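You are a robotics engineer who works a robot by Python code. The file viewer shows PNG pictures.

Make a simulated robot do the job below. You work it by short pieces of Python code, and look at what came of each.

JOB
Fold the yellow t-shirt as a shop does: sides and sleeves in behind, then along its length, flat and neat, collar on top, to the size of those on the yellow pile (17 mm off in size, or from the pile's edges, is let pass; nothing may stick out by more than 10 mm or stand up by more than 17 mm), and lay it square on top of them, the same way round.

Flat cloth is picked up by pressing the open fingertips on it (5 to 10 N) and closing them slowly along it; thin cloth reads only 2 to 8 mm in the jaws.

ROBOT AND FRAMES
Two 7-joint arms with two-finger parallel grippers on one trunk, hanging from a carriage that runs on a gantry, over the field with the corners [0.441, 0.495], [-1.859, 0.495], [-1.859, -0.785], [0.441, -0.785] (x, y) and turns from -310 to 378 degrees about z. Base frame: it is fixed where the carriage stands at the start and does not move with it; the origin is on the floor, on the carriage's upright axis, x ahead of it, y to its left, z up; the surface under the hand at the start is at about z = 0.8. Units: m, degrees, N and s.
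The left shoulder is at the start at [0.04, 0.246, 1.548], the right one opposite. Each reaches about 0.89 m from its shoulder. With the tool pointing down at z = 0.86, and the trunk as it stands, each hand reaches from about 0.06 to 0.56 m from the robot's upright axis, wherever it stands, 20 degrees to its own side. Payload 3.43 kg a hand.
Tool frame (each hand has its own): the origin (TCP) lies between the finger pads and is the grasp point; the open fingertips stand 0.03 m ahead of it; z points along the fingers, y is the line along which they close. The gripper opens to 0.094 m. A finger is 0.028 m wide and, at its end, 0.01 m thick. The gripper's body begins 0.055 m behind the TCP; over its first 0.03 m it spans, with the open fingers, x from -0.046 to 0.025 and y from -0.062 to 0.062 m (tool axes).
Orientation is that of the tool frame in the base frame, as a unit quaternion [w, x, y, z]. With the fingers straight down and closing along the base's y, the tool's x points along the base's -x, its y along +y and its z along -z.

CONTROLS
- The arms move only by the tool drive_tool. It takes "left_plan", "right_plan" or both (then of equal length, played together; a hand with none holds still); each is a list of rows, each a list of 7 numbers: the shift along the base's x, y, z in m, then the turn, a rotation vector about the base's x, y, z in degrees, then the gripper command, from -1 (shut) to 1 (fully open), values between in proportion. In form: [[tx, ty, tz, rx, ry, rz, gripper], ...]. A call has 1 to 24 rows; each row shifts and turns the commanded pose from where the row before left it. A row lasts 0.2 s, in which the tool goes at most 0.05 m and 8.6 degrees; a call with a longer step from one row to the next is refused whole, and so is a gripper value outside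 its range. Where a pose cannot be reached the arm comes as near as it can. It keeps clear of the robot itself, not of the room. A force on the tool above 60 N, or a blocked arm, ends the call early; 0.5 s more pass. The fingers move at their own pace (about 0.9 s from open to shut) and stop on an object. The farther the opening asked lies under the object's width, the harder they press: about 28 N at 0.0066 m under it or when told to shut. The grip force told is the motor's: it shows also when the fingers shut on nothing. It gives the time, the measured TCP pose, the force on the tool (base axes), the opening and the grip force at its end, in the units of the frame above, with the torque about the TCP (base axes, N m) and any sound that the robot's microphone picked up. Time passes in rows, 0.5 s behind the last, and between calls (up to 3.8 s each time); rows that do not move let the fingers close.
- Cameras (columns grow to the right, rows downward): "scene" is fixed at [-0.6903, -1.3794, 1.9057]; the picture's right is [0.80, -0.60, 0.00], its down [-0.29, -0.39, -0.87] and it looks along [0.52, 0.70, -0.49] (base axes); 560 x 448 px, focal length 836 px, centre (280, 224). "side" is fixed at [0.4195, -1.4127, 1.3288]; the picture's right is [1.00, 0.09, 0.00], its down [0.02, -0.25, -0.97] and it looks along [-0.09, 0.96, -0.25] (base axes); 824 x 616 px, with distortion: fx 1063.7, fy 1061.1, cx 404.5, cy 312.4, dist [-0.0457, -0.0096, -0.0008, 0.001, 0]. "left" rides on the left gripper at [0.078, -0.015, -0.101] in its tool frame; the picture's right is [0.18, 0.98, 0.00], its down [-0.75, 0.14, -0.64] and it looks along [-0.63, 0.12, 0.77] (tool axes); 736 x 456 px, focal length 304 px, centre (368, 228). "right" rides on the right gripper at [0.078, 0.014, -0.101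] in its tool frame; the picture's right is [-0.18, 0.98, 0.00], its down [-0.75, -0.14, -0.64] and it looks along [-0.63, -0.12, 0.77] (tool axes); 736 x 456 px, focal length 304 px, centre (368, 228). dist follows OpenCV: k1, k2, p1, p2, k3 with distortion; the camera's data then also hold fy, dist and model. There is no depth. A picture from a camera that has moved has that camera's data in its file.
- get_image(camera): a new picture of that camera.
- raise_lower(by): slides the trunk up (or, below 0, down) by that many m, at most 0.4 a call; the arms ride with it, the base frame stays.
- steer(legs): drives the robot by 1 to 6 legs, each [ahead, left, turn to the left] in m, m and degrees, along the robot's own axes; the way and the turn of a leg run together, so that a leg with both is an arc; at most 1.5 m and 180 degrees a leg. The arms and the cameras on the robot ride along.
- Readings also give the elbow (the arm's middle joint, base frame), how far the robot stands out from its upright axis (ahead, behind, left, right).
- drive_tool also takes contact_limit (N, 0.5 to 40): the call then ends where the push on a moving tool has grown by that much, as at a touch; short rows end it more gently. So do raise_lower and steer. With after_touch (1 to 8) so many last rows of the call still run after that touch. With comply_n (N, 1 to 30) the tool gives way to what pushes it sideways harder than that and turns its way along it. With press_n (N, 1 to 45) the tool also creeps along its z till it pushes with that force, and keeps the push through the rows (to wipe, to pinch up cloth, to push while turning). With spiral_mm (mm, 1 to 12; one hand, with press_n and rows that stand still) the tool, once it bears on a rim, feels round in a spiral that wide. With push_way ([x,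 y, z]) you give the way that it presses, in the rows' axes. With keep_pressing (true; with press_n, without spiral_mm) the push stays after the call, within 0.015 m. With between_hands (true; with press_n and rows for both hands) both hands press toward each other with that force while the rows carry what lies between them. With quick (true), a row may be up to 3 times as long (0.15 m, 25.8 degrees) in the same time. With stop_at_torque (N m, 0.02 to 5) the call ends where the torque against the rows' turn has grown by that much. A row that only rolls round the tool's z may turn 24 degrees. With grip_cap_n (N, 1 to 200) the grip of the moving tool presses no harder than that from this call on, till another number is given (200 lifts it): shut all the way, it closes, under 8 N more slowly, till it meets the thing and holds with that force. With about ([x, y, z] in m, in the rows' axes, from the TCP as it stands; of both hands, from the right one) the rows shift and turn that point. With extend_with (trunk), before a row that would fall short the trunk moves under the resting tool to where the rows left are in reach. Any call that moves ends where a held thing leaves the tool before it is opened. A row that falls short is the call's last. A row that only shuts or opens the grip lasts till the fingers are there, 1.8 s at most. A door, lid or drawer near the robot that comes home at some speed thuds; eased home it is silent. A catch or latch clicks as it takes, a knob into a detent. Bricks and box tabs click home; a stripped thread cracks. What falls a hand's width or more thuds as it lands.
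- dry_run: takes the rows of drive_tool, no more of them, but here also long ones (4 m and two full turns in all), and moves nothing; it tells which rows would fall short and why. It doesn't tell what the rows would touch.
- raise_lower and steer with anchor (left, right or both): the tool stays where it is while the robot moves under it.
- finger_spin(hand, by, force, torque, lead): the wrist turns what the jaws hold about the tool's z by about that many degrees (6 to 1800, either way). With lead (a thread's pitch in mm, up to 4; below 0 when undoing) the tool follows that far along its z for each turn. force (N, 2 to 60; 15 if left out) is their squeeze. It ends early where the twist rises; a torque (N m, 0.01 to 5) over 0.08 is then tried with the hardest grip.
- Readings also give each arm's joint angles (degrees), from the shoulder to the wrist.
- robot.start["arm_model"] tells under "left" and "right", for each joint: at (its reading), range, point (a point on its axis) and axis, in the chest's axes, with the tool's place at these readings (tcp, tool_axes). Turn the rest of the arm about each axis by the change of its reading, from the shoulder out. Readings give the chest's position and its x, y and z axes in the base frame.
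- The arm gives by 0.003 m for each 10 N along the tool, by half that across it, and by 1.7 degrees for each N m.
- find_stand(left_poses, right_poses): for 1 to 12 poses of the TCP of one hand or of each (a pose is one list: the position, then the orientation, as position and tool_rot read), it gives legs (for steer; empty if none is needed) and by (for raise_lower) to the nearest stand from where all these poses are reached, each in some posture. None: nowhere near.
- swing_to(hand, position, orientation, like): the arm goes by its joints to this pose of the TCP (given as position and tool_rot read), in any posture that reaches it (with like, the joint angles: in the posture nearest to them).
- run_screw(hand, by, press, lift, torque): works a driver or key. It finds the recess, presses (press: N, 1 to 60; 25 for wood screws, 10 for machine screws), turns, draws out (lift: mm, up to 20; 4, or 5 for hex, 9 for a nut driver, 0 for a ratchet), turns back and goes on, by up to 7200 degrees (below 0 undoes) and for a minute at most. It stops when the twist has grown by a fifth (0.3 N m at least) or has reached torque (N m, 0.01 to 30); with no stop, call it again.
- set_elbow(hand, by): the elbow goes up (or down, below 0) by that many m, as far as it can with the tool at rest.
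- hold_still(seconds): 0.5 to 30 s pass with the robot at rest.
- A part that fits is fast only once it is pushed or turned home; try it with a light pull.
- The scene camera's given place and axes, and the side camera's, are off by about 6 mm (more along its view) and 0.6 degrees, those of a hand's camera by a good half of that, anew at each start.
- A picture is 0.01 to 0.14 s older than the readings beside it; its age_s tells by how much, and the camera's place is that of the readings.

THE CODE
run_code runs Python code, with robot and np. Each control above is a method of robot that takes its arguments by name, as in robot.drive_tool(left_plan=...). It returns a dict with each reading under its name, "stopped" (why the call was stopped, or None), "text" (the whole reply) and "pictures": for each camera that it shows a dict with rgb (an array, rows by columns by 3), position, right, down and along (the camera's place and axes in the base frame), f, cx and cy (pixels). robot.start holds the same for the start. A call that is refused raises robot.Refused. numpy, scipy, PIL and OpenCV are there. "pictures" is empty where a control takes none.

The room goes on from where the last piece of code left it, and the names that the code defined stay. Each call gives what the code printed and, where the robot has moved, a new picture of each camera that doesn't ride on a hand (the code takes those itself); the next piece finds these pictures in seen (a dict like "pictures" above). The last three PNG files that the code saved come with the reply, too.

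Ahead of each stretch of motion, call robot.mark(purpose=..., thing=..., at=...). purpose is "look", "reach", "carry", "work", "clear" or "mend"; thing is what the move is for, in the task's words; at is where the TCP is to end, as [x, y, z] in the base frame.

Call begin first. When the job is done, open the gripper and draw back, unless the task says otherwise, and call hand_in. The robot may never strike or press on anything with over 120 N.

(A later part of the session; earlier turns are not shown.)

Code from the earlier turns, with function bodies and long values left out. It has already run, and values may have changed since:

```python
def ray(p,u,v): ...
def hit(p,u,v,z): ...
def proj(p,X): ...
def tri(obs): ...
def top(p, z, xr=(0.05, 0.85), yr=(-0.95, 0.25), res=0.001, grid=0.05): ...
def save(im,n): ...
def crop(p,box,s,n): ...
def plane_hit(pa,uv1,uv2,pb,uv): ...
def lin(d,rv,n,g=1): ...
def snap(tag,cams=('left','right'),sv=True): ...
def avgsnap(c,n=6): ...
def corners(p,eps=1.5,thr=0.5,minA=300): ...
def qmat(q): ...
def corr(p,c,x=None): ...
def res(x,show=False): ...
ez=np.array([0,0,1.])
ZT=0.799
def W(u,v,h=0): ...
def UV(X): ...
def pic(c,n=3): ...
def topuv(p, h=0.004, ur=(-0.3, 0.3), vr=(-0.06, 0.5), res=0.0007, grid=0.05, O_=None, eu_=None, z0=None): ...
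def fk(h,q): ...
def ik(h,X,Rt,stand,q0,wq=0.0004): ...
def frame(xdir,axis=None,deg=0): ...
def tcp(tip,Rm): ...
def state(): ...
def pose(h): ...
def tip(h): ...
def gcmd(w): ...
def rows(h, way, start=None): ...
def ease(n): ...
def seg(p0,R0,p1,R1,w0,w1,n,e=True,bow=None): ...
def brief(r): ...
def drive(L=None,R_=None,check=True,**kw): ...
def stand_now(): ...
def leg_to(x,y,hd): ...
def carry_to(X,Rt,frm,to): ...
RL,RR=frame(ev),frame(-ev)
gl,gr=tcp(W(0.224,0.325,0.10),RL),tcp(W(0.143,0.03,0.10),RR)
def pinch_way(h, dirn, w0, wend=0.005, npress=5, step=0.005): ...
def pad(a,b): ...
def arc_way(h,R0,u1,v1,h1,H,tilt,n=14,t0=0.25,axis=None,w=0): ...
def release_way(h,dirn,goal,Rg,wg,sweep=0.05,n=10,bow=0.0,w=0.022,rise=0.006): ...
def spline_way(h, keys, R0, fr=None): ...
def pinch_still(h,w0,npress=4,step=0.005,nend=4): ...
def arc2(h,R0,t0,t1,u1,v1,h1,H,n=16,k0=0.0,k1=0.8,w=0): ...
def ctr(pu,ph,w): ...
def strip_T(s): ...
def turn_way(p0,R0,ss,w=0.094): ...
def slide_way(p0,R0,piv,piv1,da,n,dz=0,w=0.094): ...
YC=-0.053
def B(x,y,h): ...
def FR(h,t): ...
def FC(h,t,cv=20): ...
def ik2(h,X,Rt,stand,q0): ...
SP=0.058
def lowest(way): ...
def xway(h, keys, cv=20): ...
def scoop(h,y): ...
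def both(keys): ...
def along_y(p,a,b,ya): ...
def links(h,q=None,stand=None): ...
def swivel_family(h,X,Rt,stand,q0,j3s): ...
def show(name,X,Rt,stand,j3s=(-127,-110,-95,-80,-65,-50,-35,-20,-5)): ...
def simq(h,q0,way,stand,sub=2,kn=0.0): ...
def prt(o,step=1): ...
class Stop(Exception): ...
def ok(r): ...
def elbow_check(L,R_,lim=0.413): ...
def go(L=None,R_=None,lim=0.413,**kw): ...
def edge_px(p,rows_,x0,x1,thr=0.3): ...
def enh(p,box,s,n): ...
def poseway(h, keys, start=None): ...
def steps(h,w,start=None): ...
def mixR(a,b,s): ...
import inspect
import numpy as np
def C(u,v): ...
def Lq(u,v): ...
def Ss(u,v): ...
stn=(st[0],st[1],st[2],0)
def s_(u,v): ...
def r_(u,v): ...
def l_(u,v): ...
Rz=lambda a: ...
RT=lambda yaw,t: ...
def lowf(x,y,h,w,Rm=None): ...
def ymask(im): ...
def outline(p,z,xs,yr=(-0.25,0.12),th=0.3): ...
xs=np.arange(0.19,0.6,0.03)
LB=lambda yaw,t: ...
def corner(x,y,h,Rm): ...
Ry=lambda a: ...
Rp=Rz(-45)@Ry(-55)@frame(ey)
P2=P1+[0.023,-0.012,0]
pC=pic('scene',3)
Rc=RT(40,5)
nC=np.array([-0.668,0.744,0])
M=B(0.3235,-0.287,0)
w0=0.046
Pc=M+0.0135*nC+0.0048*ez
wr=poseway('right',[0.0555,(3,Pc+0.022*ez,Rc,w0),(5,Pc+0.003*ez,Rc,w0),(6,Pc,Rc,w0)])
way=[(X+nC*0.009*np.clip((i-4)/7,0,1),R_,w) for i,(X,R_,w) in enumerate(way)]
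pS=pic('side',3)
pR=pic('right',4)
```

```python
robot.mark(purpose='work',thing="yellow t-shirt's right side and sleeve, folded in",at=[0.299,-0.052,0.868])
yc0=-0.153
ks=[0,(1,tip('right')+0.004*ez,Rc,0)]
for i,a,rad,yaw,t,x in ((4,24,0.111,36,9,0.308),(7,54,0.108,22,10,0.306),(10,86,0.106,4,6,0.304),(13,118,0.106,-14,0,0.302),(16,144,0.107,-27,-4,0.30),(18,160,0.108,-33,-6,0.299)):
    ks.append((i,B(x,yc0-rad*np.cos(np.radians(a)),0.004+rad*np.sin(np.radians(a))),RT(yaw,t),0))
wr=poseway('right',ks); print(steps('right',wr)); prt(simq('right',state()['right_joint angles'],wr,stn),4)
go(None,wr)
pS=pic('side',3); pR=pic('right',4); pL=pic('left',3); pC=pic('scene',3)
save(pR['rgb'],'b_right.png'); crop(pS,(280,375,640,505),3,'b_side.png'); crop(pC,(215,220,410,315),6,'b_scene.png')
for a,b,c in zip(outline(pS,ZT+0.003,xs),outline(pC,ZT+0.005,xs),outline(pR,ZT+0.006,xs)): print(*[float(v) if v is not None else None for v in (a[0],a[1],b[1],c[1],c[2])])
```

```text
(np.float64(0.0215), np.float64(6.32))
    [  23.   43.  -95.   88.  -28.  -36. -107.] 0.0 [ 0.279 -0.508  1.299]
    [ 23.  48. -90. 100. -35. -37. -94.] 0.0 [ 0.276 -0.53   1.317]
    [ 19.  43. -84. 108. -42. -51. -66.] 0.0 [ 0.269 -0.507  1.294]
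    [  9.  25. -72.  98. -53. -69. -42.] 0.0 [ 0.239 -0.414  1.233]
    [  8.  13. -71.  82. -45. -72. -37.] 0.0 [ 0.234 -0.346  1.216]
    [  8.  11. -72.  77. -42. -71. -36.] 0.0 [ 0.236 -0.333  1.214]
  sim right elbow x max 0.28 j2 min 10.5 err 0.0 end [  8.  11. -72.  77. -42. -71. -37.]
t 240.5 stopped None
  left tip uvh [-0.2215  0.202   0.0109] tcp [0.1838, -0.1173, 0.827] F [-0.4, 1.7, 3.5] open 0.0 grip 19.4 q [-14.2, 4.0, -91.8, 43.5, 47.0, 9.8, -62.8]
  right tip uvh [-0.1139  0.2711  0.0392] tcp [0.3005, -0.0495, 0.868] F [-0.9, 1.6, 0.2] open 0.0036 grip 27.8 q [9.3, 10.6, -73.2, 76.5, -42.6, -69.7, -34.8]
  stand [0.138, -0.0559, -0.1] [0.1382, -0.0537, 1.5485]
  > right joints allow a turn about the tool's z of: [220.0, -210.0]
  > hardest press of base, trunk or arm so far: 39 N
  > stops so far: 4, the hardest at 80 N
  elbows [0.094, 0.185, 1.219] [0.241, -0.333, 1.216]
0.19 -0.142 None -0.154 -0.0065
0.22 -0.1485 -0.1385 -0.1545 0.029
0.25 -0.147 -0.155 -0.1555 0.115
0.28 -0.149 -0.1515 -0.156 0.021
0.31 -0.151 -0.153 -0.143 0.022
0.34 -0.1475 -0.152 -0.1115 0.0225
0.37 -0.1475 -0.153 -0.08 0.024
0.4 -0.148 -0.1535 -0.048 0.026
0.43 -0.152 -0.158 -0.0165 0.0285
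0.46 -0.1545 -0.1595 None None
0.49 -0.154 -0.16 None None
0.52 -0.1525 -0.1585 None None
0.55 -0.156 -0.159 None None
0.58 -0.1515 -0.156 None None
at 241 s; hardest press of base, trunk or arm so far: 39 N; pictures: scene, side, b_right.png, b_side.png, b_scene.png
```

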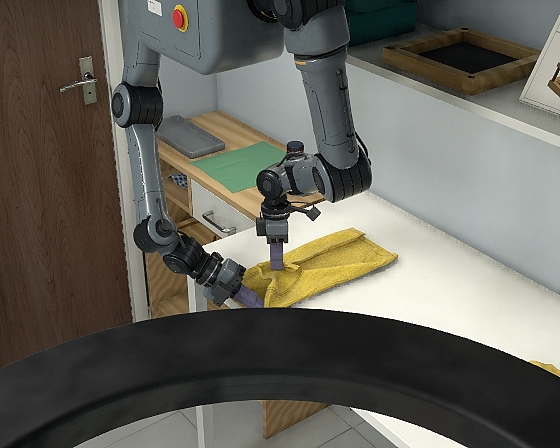

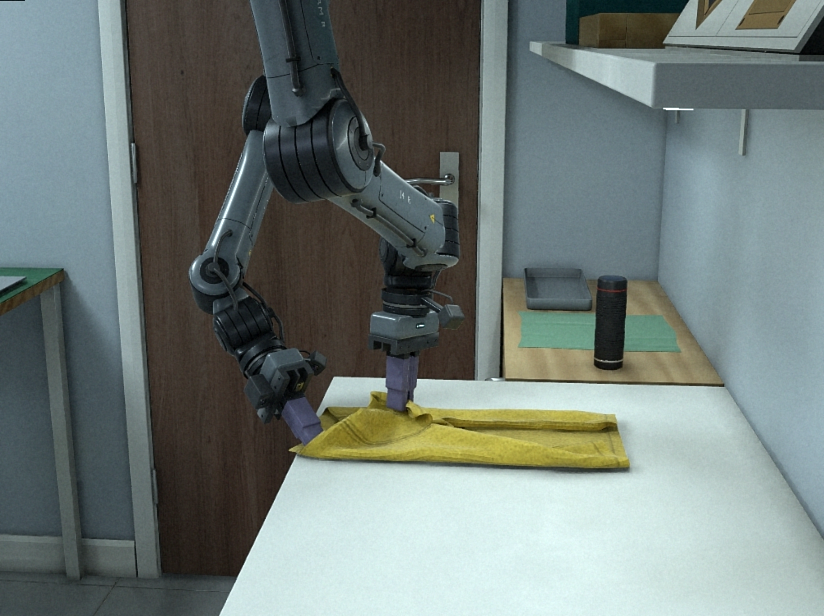

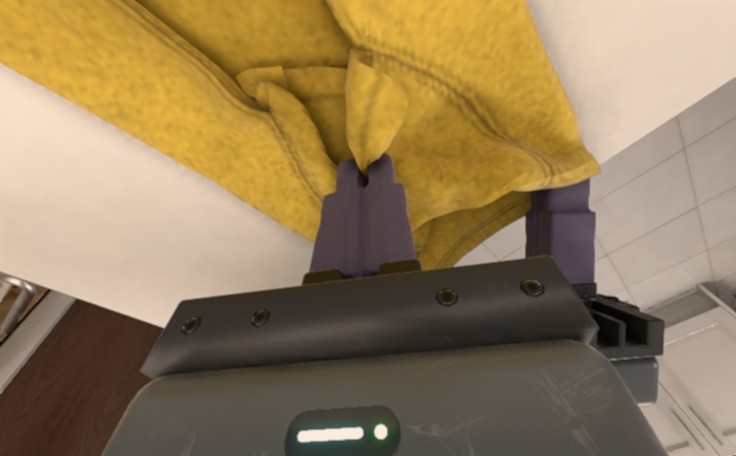

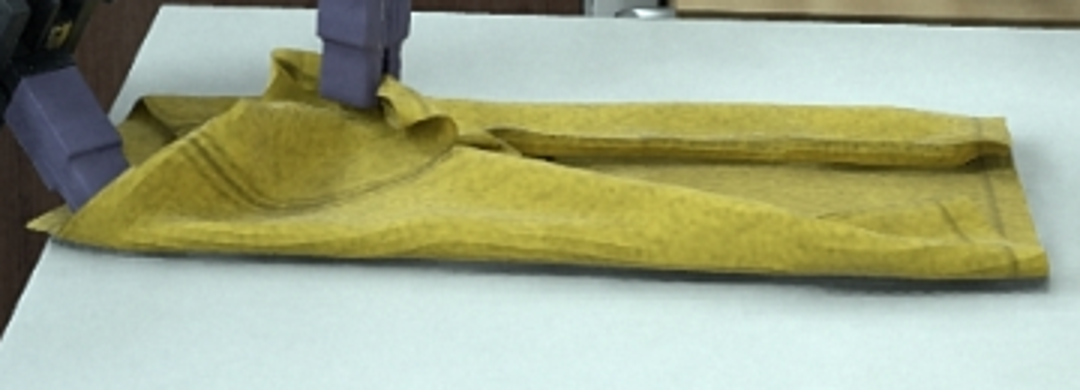

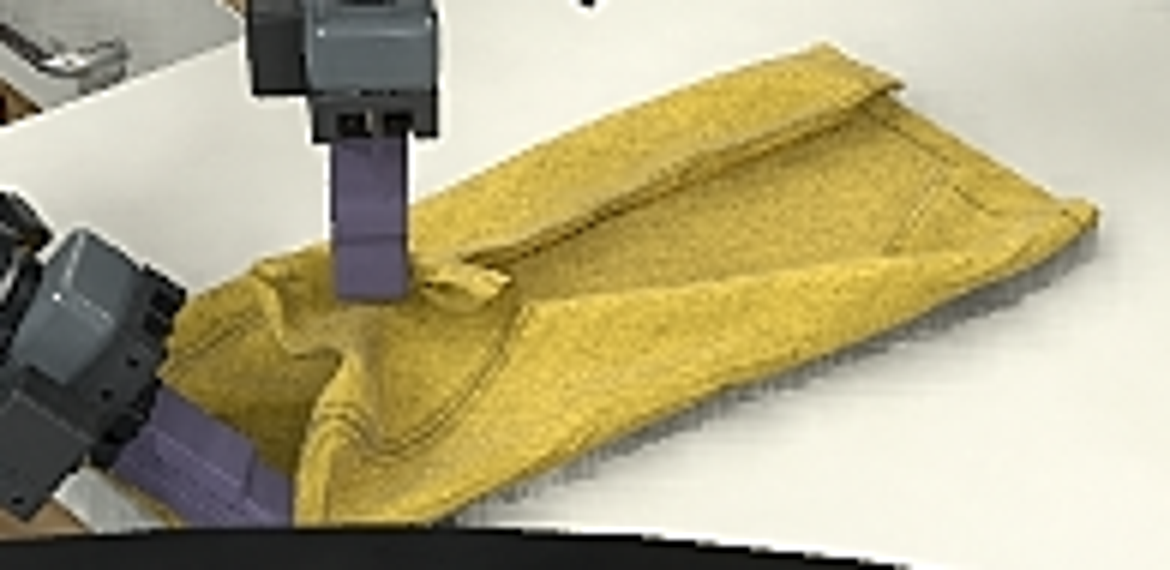

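```python
robot.mark(purpose='work',thing="yellow t-shirt's right cuff, stroked flat",at=[0.345,0.02,0.86])
Re=RT(-33,-3); d=np.array([0.545,0.839,0]); P=B(0.298,-0.045,0.021)
wr=poseway('right',[0,(3,P,Re,0),(4,P+0.003*d+0.001*ez,Re,0.016),(5,P+0.010*d+0.002*ez,Re,0.03),(6,P+0.018*d+0.003*ez,Re,0.042),(7,P+0.025*d+0.003*ez,RT(-33,-1),0.044),(12,P+0.074*d+0.001*ez,RT(-33,2),0.044),(14,P+0.082*d+0.03*ez,RT(-28,3),0.044),(20,B(0.40,-0.07,0.115),RT(-30,5),0.06)])
print(steps('right',wr),lowest(wr)); prt(simq('right',state()['right_joint angles'],wr,stn),4)
go(None,wr)
pS=pic('side',3); pR=pic('right',4); pL=pic('left',3); pC=pic('scene',3)
save(pR['rgb'],'b_right.png'); crop(pS,(280,375,640,505),3,'b_side.png'); crop(pC,(215,220,410,315),6,'b_scene.png')
```

```text
(np.float64(0.0323), np.float64(2.55)) [0.029 0.022 0.02  0.021 0.022 0.022 0.023 0.024 0.023 0.022 0.021 0.021 0.032 0.049 0.062 0.073 0.084 0.094 0.104 0.112]
    [ 10.  11. -76.  75. -39. -67. -35.] 0.0 [ 0.246 -0.332  1.216]
    [ 12.   9. -79.  73. -36. -65. -36.] 0.0 [ 0.254 -0.326  1.217]
    [ 14.   6. -80.  70. -33. -62. -38.] 0.0 [ 0.266 -0.307  1.219]
    [ 16.   3. -81.  68. -33. -60. -39.] 0.0 [ 0.277 -0.29   1.223]
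    [ 14.  10. -72.  82. -44. -67. -37.] 0.0 [ 0.271 -0.327  1.222]
    [ 12.  18. -60.  92. -56. -66. -34.] 0.0 [ 0.262 -0.38   1.228]
  sim right elbow x max 0.278 j2 min 3.0 err 0.0 end [ 12.  18. -61.  92. -56. -66. -34.]
t 245.3 stopped None
  left tip uvh [-0.2216  0.202   0.0109] tcp [0.1837, -0.1173, 0.827] F [-0.7, 1.4, 4.6] open 0.0 grip 19.3 q [-14.2, 4.0, -91.8, 43.5, 47.0, 9.8, -62.8]
  right tip uvh [-0.0158  0.2399  0.1149] tcp [0.3989, -0.0723, 0.9438] F [0.5, 2.2, 1.6] open 0.0597 grip 0.0 q [12.3, 18.0, -60.5, 91.3, -56.9, -66.4, -33.7]
  stand [0.138, -0.0559, -0.1] [0.1382, -0.0537, 1.5485]
  > right joints allow a turn about the tool's z of: [250.0, -210.0]
  > hardest press of base, trunk or arm so far: 39 N
  > stops so far: 4, the hardest at 80 N
  elbows [0.094, 0.185, 1.219] [0.264, -0.379, 1.229]
at 245 s; hardest press of base, trunk or arm so far: 39 N; pictures: scene, side, b_right.png, b_side.png, b_scene.png
```

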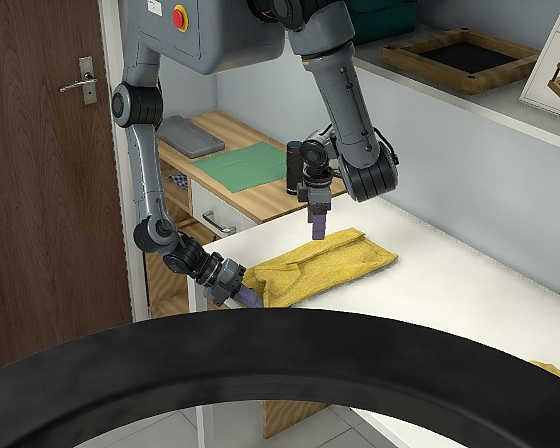

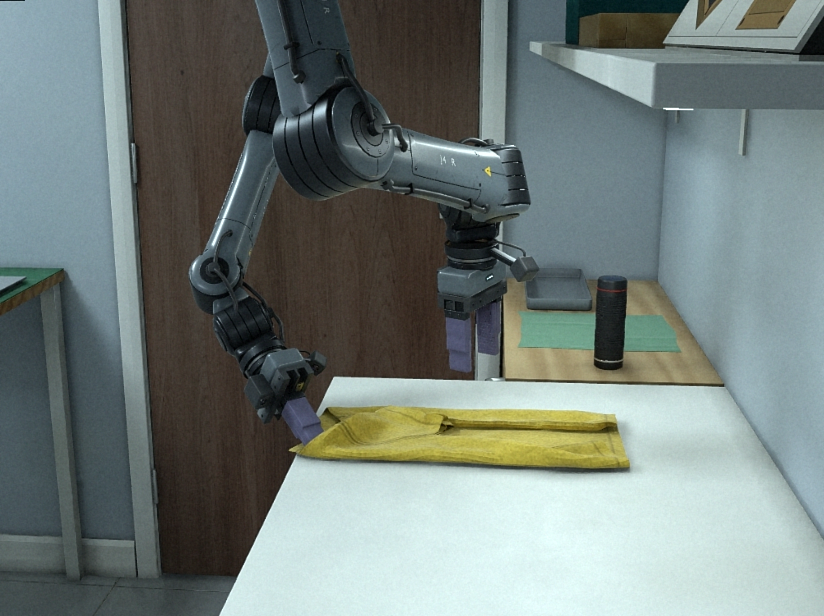

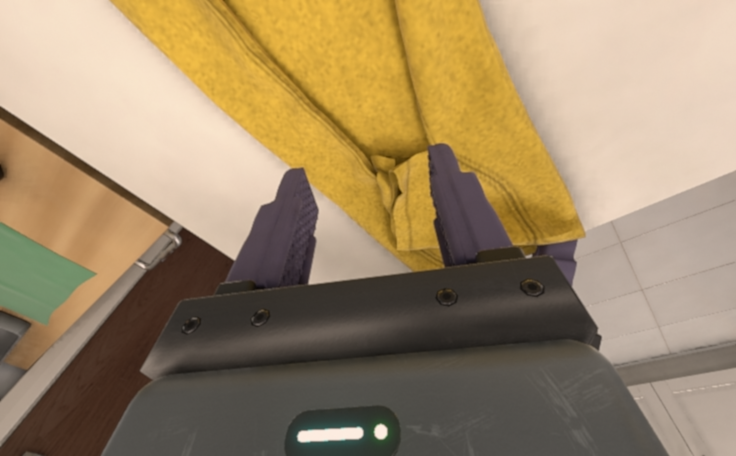

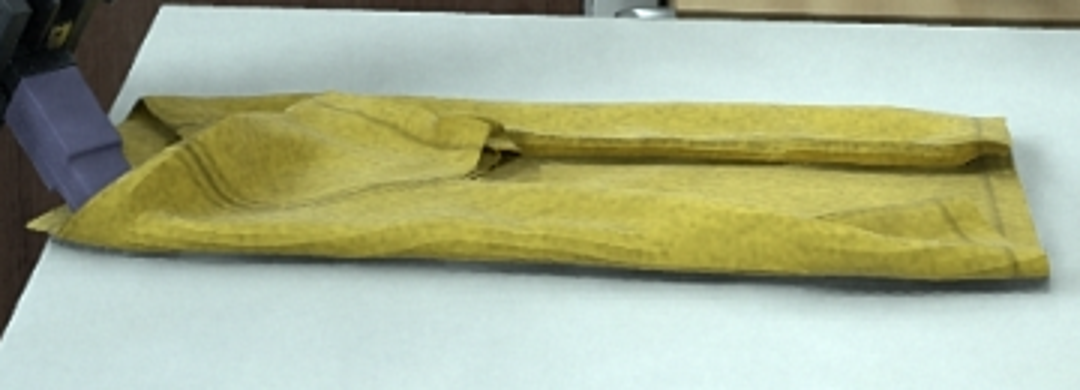

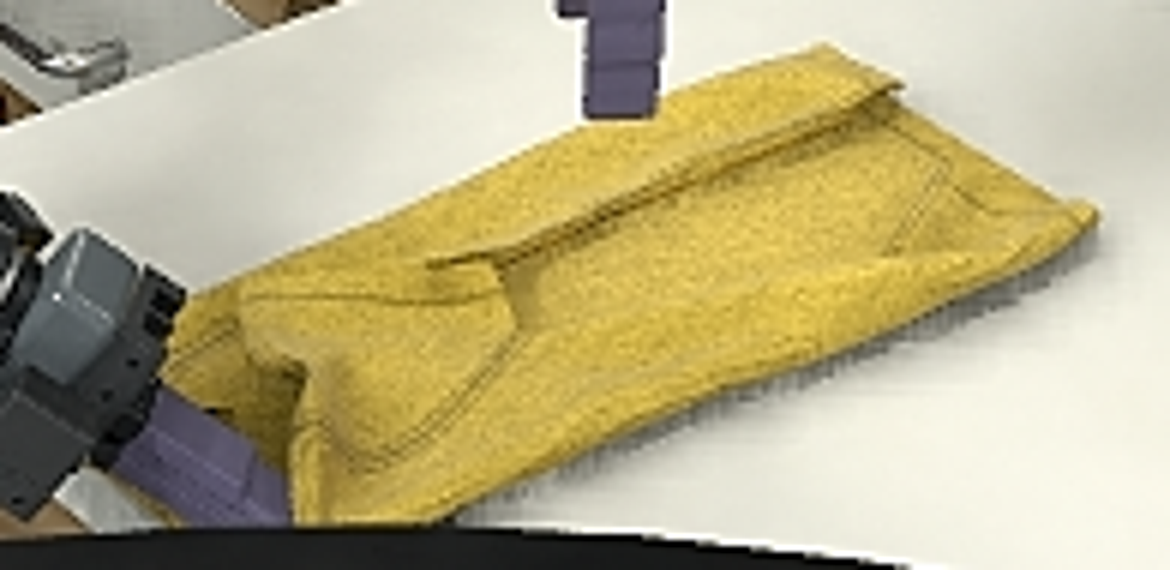

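```python
robot.mark(purpose='work',thing="yellow t-shirt's right flap near the hem, stroked flat",at=[0.522,-0.10,0.84])
Re=RT(-80,0)
wr=poseway('right',[0.06,(7,B(0.508,-0.168,0.05),Re,0.056),(9,B(0.51,-0.162,0.024),Re,0.056),(11,B(0.513,-0.146,0.0145),Re,0.056),(13,B(0.517,-0.126,0.0115),Re,0.056),(16,B(0.523,-0.098,0.0105),Re,0.056),(18,B(0.523,-0.09,0.035),Re,0.056),(24,B(0.44,-0.13,0.115),RT(-50,0),0.08)])
print(steps('right',wr),lowest(wr)); prt(simq('right',state()['right_joint angles'],wr,stn),4)
go(None,wr)
pS=pic('side',3); pR=pic('right',4); pL=pic('left',3); pC=pic('scene',3)
save(top(pR,ZT+0.008,(0.13,0.65),(-0.22,0.08),0.0006),'b_top.png'); crop(pS,(280,375,640,505),3,'b_side.png'); crop(pC,(215,220,410,315),6,'b_scene.png')
for a,b,c in zip(outline(pS,ZT+0.003,xs),outline(pC,ZT+0.006,xs),outline(pR,ZT+0.006,xs)): print(*[float(v) if v is not None else None for v in (a[0],a[1],b[1],c[1],b[2],c[2])])
```

```text
(np.float64(0.0363), np.float64(7.18)) [0.105 0.098 0.089 0.08  0.071 0.061 0.05  0.036 0.024 0.018 0.014 0.013 0.011 0.011 0.011 0.01  0.02  0.035 0.048 0.061 0.074 0.087 0.101 0.115]
    [ 12.  19. -56.  89. -57. -65. -31.] 0.0 [ 0.264 -0.386  1.231]
    [ 13.  18. -45.  76. -51. -62. -23.] 0.0 [ 0.275 -0.382  1.232]
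    [ 16.  13. -46.  62. -39. -57. -21.] 0.0 [ 0.288 -0.355  1.231]
    [ 19.   7. -49.  53. -35. -55. -23.] 0.0 [ 0.305 -0.32   1.233]
    [ 20.   3. -50.  51. -33. -57. -23.] 0.0 [ 0.314 -0.296  1.236]
    [ 16.   9. -47.  69. -49. -66. -23.] 0.0 [ 0.292 -0.332  1.229]
    [  8.  16. -43.  88. -67. -72. -21.] 0.0 [ 0.246 -0.372  1.223]
  sim right elbow x max 0.317 j2 min 3.2 err 0.0 end [  8.  16. -43.  88. -67. -71. -21.]
t 250.7 stopped None
  left tip uvh [-0.2216  0.202   0.0109] tcp [0.1837, -0.1173, 0.827] F [-1.3, 1.4, 4.0] open 0.0 grip 18.8 q [-14.2, 4.0, -91.8, 43.6, 47.0, 9.8, -62.8]
  right tip uvh [0.0154 0.175  0.1149] tcp [0.4394, -0.1304, 0.9439] F [0.6, 0.6, -0.5] open 0.0798 grip 0.0 q [7.4, 16.3, -42.9, 88.3, -65.9, -71.6, -22.0]
  stand [0.138, -0.0559, -0.1] [0.1382, -0.0537, 1.5483]
  > right joints allow a turn about the tool's z of: [280.0, -220.0]
  > hardest press of base, trunk or arm so far: 39 N
  > stops so far: 4, the hardest at 80 N
  elbows [0.094, 0.185, 1.219] [0.243, -0.374, 1.223]
0.19 -0.142 None -0.15 None -0.1045
0.22 -0.1455 -0.1405 -0.153 -0.1035 -0.1105
0.25 -0.145 -0.1535 -0.1525 0.02 -0.0305
0.28 -0.1435 -0.1495 -0.1505 0.0345 -0.005
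0.31 -0.1425 -0.147 -0.148 0.038 0.0195
0.34 -0.139 -0.145 -0.109 0.0395 0.034
0.37 -0.1395 -0.142 -0.142 0.0425 0.0385
0.4 -0.135 -0.138 -0.138 0.0475 0.0435
0.43 -0.1315 -0.135 -0.134 0.053 0.049
0.46 -0.1275 -0.13 -0.1295 0.057 -0.023
0.49 -0.1235 -0.1255 -0.125 0.06 -0.0325
0.52 -0.12 -0.123 -0.123 0.0615 0.057
0.55 -0.12 -0.123 -0.1225 0.0625 0.058
0.58 -0.118 -0.12 -0.1195 0.0115 0.057
at 251 s; hardest press of base, trunk or arm so far: 39 N; pictures: scene, side, b_top.png, b_side.png, b_scene.png
```

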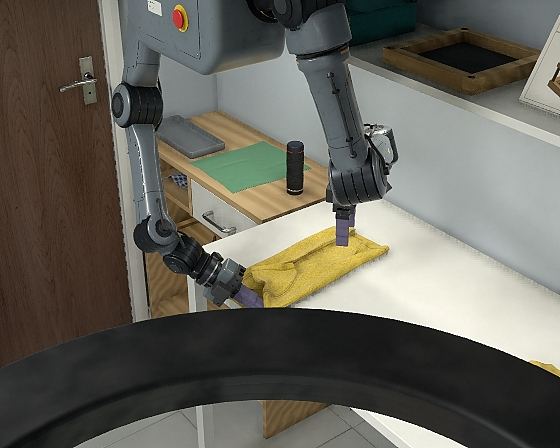

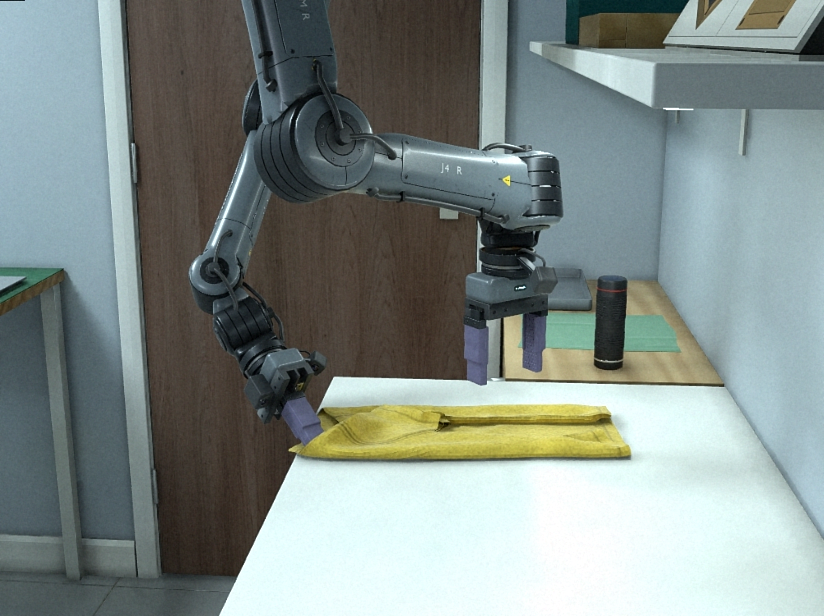

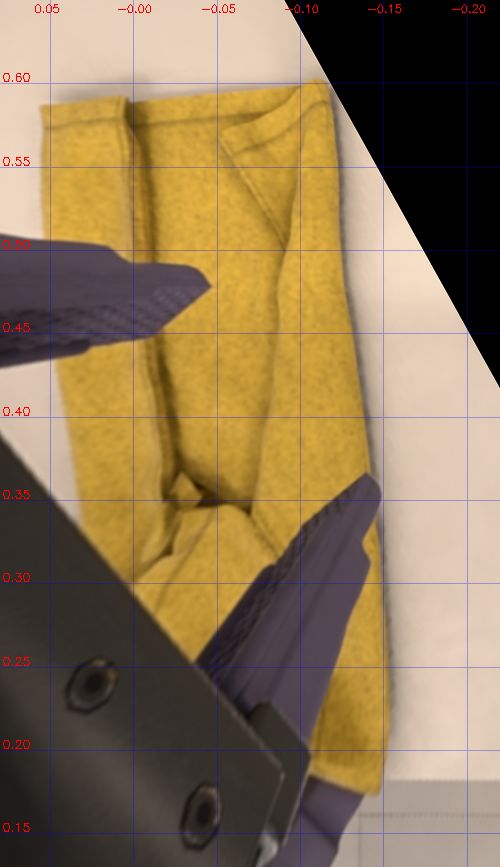

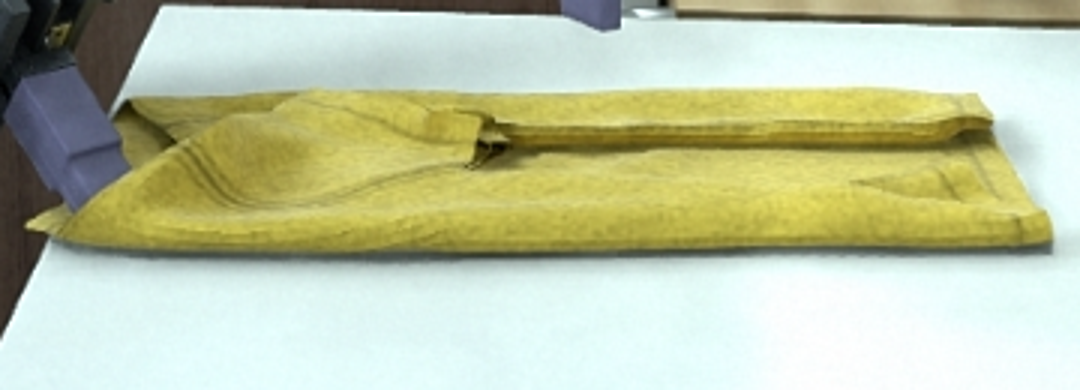

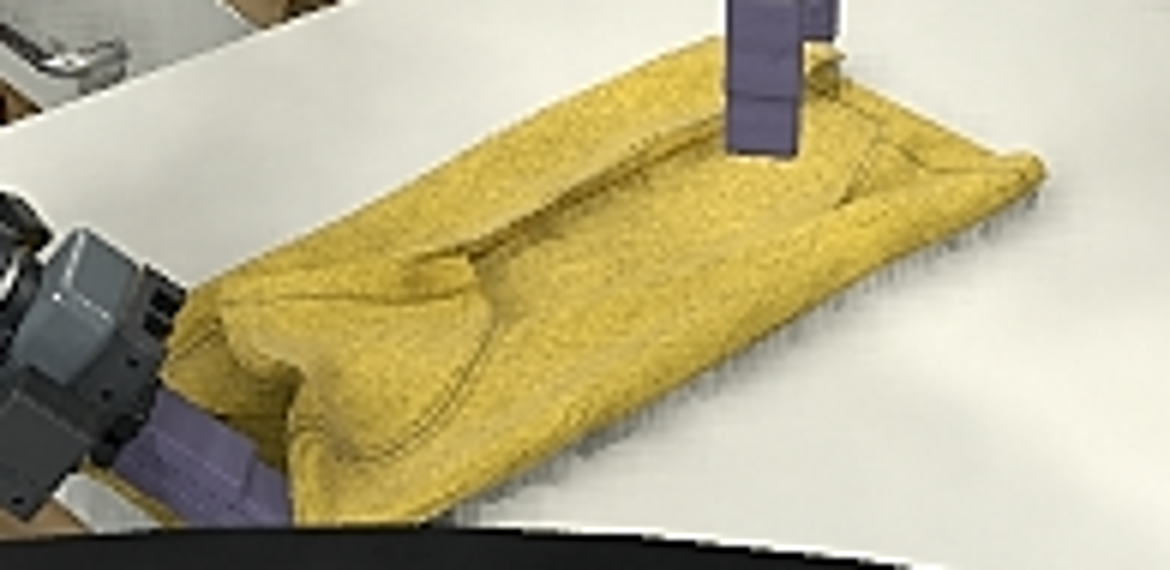

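```python
def scoopk(y,t,xt=0.165):
    nx,nz=np.cos(np.radians(t)),np.sin(np.radians(t)); keys=[]
    for i,px,ph,w in [(0,0.078,-0.015,0.09),(2,0.105,-0.044,0.092),(4,0.150,-0.044,0.088),(6,xt-0.003,-0.022,0.062),(8,xt,0.0,0.04),(9,xt,0.001,0.030),(10,xt,0.001,0.021),(11,xt,0.001,0.013),(12,xt,0.001,0.006)]:
        keys.append((i,px+nx*w/2,y,ph+nz*w/2,-t,w))
    return keys
for cx in (0.138,0.10,0.07):
  for t in (62,56):
    print('carriage',cx,'tilt',t)
    for h,sg in (('left',1),('right',-1)):
        y=YC+sg*SP; k=scoopk(y,t)
        X=tip(h); 
        pre=poseway(h,[0.05,(14,B(k[0][1],y,k[0][3]+0.02),FC(h,-t),0.09)])
        k+= [(22,0.09,y,0.124,-30,0),(28,0.232,y,0.124,-12,0),(31,0.268,y,0.12,-2,0),(35,0.312,y,0.096,26,0),(38,0.35,y,0.062,48,0),(41,0.389,y,0.03,55,0),(44,0.45,y,0.04,55,0)]
        w=pre+xway(h,k); o=simq(h,state()[h+'_joint angles'],w,(cx,-0.054,0,0))
        e=np.array([a[1] for a in o]); print('  ',h,'err scoop',e[13:27].max().round(4),'lift',e[27:45].max().round(4),'fold',e[45:55].max().round(4),'out',e[55:].max().round(4),'elbow',round(max(a[2][0] for a in o),3),'j2',round(min(a[0][1] for a in o),1),'j4',round(min(a[0][3] for a in o),1),o[17][0].round(0),o[54][0].round(0))
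```

```text
carriage 0.138 tilt 62
   left err scoop 0.0004 lift 0.0 fold 0.0037 out 0.0095 elbow 0.378 j2 -22.3 j4 10.2 [-31.  -4. -20.  29.   1.  62. -94.] [ 27. -11.  19.  10.   0. -85. -82.]
   right err scoop 0.0005 lift 0.0 fold 0.0038 out 0.0096 elbow 0.378 j2 -22.2 j4 10.2 [-30.  -5. -20.  29.   0.  62. -95.] [ 27. -11.  19.  10.  -0. -85. -82.]
carriage 0.138 tilt 56
   left err scoop 0.0 lift 0.0 fold 0.005 out 0.0098 elbow 0.392 j2 -7.2 j4 15.3 [-29.  -1. -50.  30.  44.  45. -52.] [  41.   -6. -147.   17.  -28.   67.   72.]
   right err scoop 0.0 lift 0.0 fold 0.0051 out 0.0099 elbow 0.392 j2 -7.6 j4 15.3 [-28.  -2. -51.  28.  46.  45. -50.] [  41.   -6. -147.   17.  -28.   67.   72.]
carriage 0.1 tilt 62
   left err scoop 0.0 lift 0.0 fold 0.0084 out 0.0148 elbow 0.35 j2 -10.7 j4 2.0 [-25.  -5. -40.  25.  37.  55. -60.] [ 30. -11.  19.  10.   0. -83. -82.]
   right err scoop 0.0 lift 0.0 fold 0.0084 out 0.0149 elbow 0.35 j2 -22.0 j4 10.2 [-25.  -5. -39.  24.  36.  55. -61.] [ 30. -11.  19.  10.  -0. -83. -82.]
carriage 0.1 tilt 56
   left err scoop 0.0 lift 0.0 fold 0.0084 out 0.0148 elbow 0.35 j2 -10.7 j4 2.0 [-25.   2. -60.  33.  50.  34. -45.] [ 30. -11.  19.  10.   0. -83. -82.]
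   right err scoop 0.0 lift 0.0 fold 0.0084 out 0.0149 elbow 0.35 j2 -10.8 j4 2.0 [-24.   1. -62.  31.  52.  33. -42.] [ 30. -11.  19.  10.  -0. -83. -82.]
carriage 0.07 tilt 62
   left err scoop 0.0 lift 0.0 fold 0.0124 out 0.0191 elbow 0.337 j2 -8.0 j4 12.6 [-23.  -3. -47.  26.  44.  49. -53.] [  43.   -6. -147.   14.  -20.   66.   78.]
   right err scoop 0.0 lift 0.0 fold 0.0125 out 0.0192 elbow 0.337 j2 -8.2 j4 12.6 [-22.  -4. -47.  24.  45.  49. -52.] [  43.   -6. -147.   14.  -20.   66.   78.]
carriage 0.07 tilt 56
   left err scoop 0.0 lift 0.0 fold 0.0124 out 0.0191 elbow 0.337 j2 -8.0 j4 12.6 [-21.   4. -68.  36.  53.  27. -40.] [  43.   -6. -147.   14.  -20.   66.   78.]
   right err scoop 0.0 lift 0.0 fold 0.0125 out 0.0192 elbow 0.337 j2 -8.2 j4 12.6 [-20.   3. -72.  33.  56.  24. -36.] [  43.   -6. -147.   14.  -20.   66.   78.]
at 251 s; hardest press of base, trunk or arm so far: 39 N; pictures: none, as the robot has not moved
```

```python
robot.mark(purpose='work',thing="yellow t-shirt, squared with its collar over the table's edge",at=[0.345,-0.053,0.835])
X=tip('left'); db=np.array([-0.78,0.62,0])
wl=poseway('left',[0,(1,X+0.003*ez,Rp,0),(4,X+0.007*ez+0.028*db,Rp,0),(7,X+0.025*ez+0.085*db,mixR(Rp,FC('left',-56),0.3),0.02),(13,B(0.07,YC+SP,0.05),FC('left',-56),0.09),(22,B(0.07,YC+SP,0.05),FC('left',-56),0.09)])
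P1=B(0.385,-0.0485,0.0055); P2=B(0.345,-0.053,0.0055)
wr=poseway('right',[0.08,(8,P1+0.035*ez,RT(5.7,0),0.094),(10,P1+0.008*ez,RT(5.7,0),0.094),(12,P1,RT(5.7,0),0.094),(13,P1,RT(5.7,0),0.094),(21,P2,RT(0,0),0.094),(22,P2,RT(0,0),0.094)])
print(steps('right',wr),steps('left',wl),lowest(wl)); prt(simq('left',state()['left_joint angles'],wl,stn),4)
go(wl,wr)
pS=pic('side',3); pR=pic('right',4); pL=pic('left',3); pC=pic('scene',3)
save(pL['rgb'],'b_left.png'); crop(pS,(240,375,620,505),3,'b_side.png'); crop(pC,(190,220,400,320),6,'b_scene.png')
xs=np.arange(0.18,0.56,0.03)
for a,b,c in zip(outline(pS,ZT+0.003,xs),outline(pC,ZT+0.006,xs),outline(pR,ZT+0.006,xs)): print(*[float(v) if v is not None else None for v in (a[0],a[1],b[1],c[1],b[2],c[2])])
```

```text
(np.float64(0.0221), np.float64(7.01)) (np.float64(0.0236), np.float64(3.57)) [0.006 0.007 0.008 0.01  0.013 0.017 0.018 0.017 0.014 0.01  0.006 0.003 0.002 0.002 0.002 0.002 0.002 0.002 0.002 0.002 0.002 0.002]
    [-14.   5. -92.  45.  47.   9. -63.] 0.0 [0.094 0.19  1.218]
    [-19.   7. -92.  46.  52.  12. -62.] 0.0 [0.069 0.203 1.226]
    [-29.   6. -84.  39.  63.  23. -50.] 0.0 [0.014 0.196 1.25 ]
    [-38.  -2. -59.  27.  64.  46. -40.] 0.0 [-0.015  0.154  1.271]
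    [-38.  -2. -59.  27.  64.  46. -40.] 0.0 [-0.015  0.154  1.271]
    [-38.  -2. -59.  27.  64.  46. -40.] 0.0 [-0.015  0.154  1.271]
    [-38.  -2. -59.  27.  64.  46. -40.] 0.0 [-0.015  0.154  1.271]
  sim left elbow x max 0.094 j2 min -2.2 err 0.0 end [-38.  -2. -59.  27.  64.  46. -40.]
  sim right elbow x max 0.32 j2 min 7.6 err 0.0 end [ 20.  11. -86.  69. -37. -53. -63.]
t 255.8 stopped None
  left tip uvh [-0.3335  0.3585  0.0497] tcp [0.0463, 0.0158, 0.8646] F [-2.4, -0.2, 0.4] open 0.0897 grip 0.1 q [-36.9, -3.5, -59.8, 23.3, 66.2, 45.6, -37.1]
  right tip uvh [-0.0666  0.2657  0.007 ] tcp [0.3462, -0.0511, 0.836] F [3.9, -0.6, 3.3] open 0.0915 grip 0.1 q [21.0, 10.3, -87.1, 68.5, -37.5, -53.4, -61.7]
  stand [0.138, -0.0559, -0.1] [0.1383, -0.0536, 1.5481]
  > left joints allow a turn about the tool's z of: [10.0, -330.0]
  > right joints allow a turn about the tool's z of: [200.0, -170.0]
  > hardest press of base, trunk or arm so far: 39 N
  > stops so far: 4, the hardest at 80 N
  elbows [-0.011, 0.145, 1.269] [0.301, -0.33, 1.232]
0.18 -0.1435 -0.109 None 0.0295 None
0.21 -0.1415 -0.132 -0.2105 0.0335 -0.1915
0.24 -0.1425 -0.1505 -0.19 0.037 0.055
0.27 -0.1435 -0.1475 -0.177 0.0385 0.1015
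0.3 -0.14 -0.145 -0.108 0.0405 0.012
0.33 -0.1405 -0.144 -0.1455 0.04 -0.0055
0.36 -0.1385 -0.1415 -0.143 0.0025 0.0345
0.39 -0.1385 -0.1415 -0.1425 0.039 0.0375
0.42 -0.1365 -0.139 -0.0475 0.0195 0.0395
0.45 -0.136 -0.1385 None 0.032 None
0.48 -0.1355 -0.14 None 0.0425 None
0.51 -0.138 -0.141 None 0.0455 None
0.54 -0.137 -0.14 None 0.041 None
at 256 s; hardest press of base, trunk or arm so far: 39 N; pictures: scene, side, b_left.png, b_side.png, b_scene.png
```

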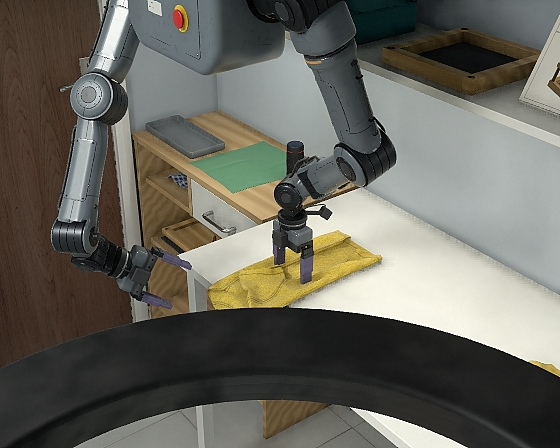

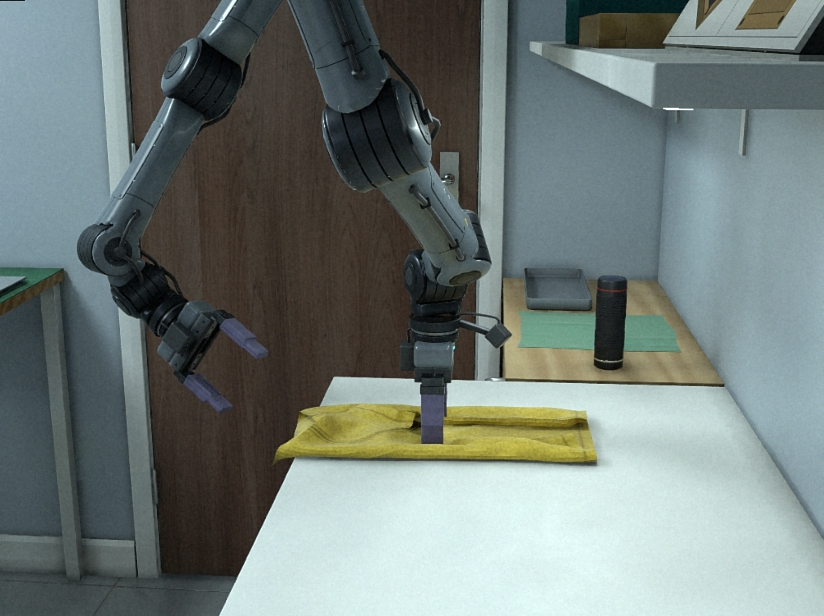

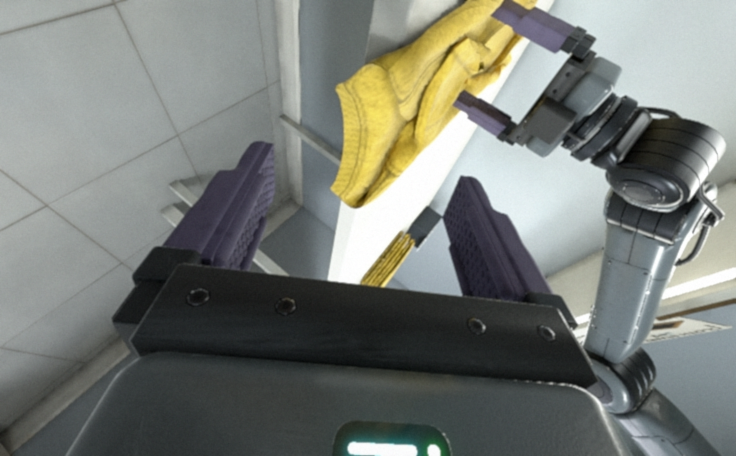

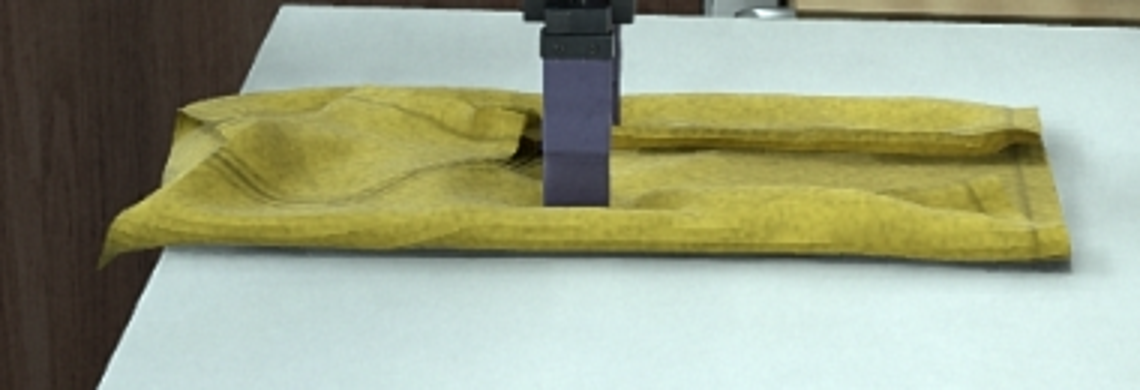

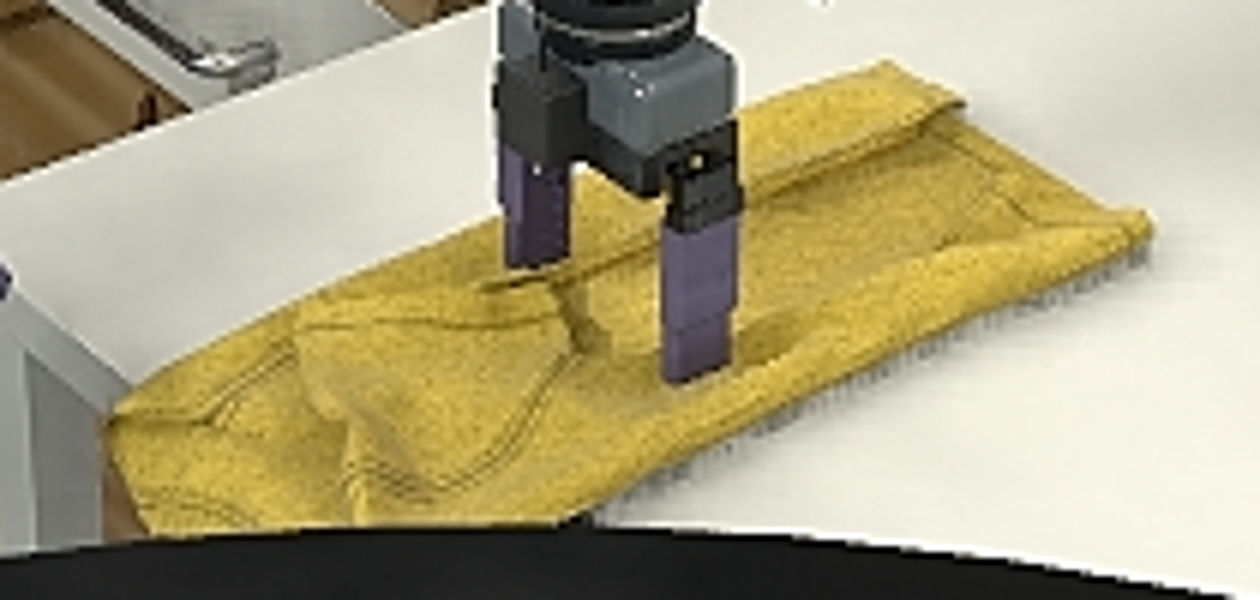

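```python
pS=pic('side',8); pL=pic('left',5)
crop(pL,(310,0,560,230),5,'b_left.png'); crop(pS,(260,390,440,475),6,'b_side.png')
print('R neck',tri([(pS,273,464.5),(pL,331.5,187)]))
print('L shoulder',tri([(pS,299,411.5),(pL,367,65),(pC,190+108/6,220+420/6)]))
print('R shoulder',tri([(pS,279,447),(pL,356,207)]))
print('hem R',tri([(pS,240+1070/3,375+243/3),(pC,190+1155/6,220+225/6)]))
print('hem L',tri([(pS,240+1038/3,375+108/3),(pC,190+888/6,220+62/6)]))
for y in (0.0,-0.005,-0.01): o,d=ray(pL,335,86); print('L neck',o+d*(y-o[1])/d[1])
```

```text
R neck (array([ 0.1387, -0.1272,  0.7811]), [array([-1.1,  0.6]), array([ 1.4, -0.8])])
L shoulder (array([0.1455, 0.0133, 0.8006]), [array([-3.3,  3. ]), array([12.9, -3.5]), array([-0.2,  0.9])])
R shoulder (array([ 0.1488, -0.1425,  0.8108]), [array([-2.6,  1.6]), array([ 3.4, -1.6])])
hem R (array([ 0.5581, -0.1392,  0.8113]), [array([-0.1,  0.3]), array([ 0. , -0.1])])
hem L (array([0.5586, 0.0296, 0.8106]), [array([-0.1,  0.2]), array([ 0. , -0.1])])
L neck [0.1202 0.     0.7868]
L neck [ 0.1257 -0.005   0.7826]
L neck [ 0.1313 -0.01    0.7783]
at 256 s; hardest press of base, trunk or arm so far: 39 N; pictures: b_left.png, b_side.png
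```

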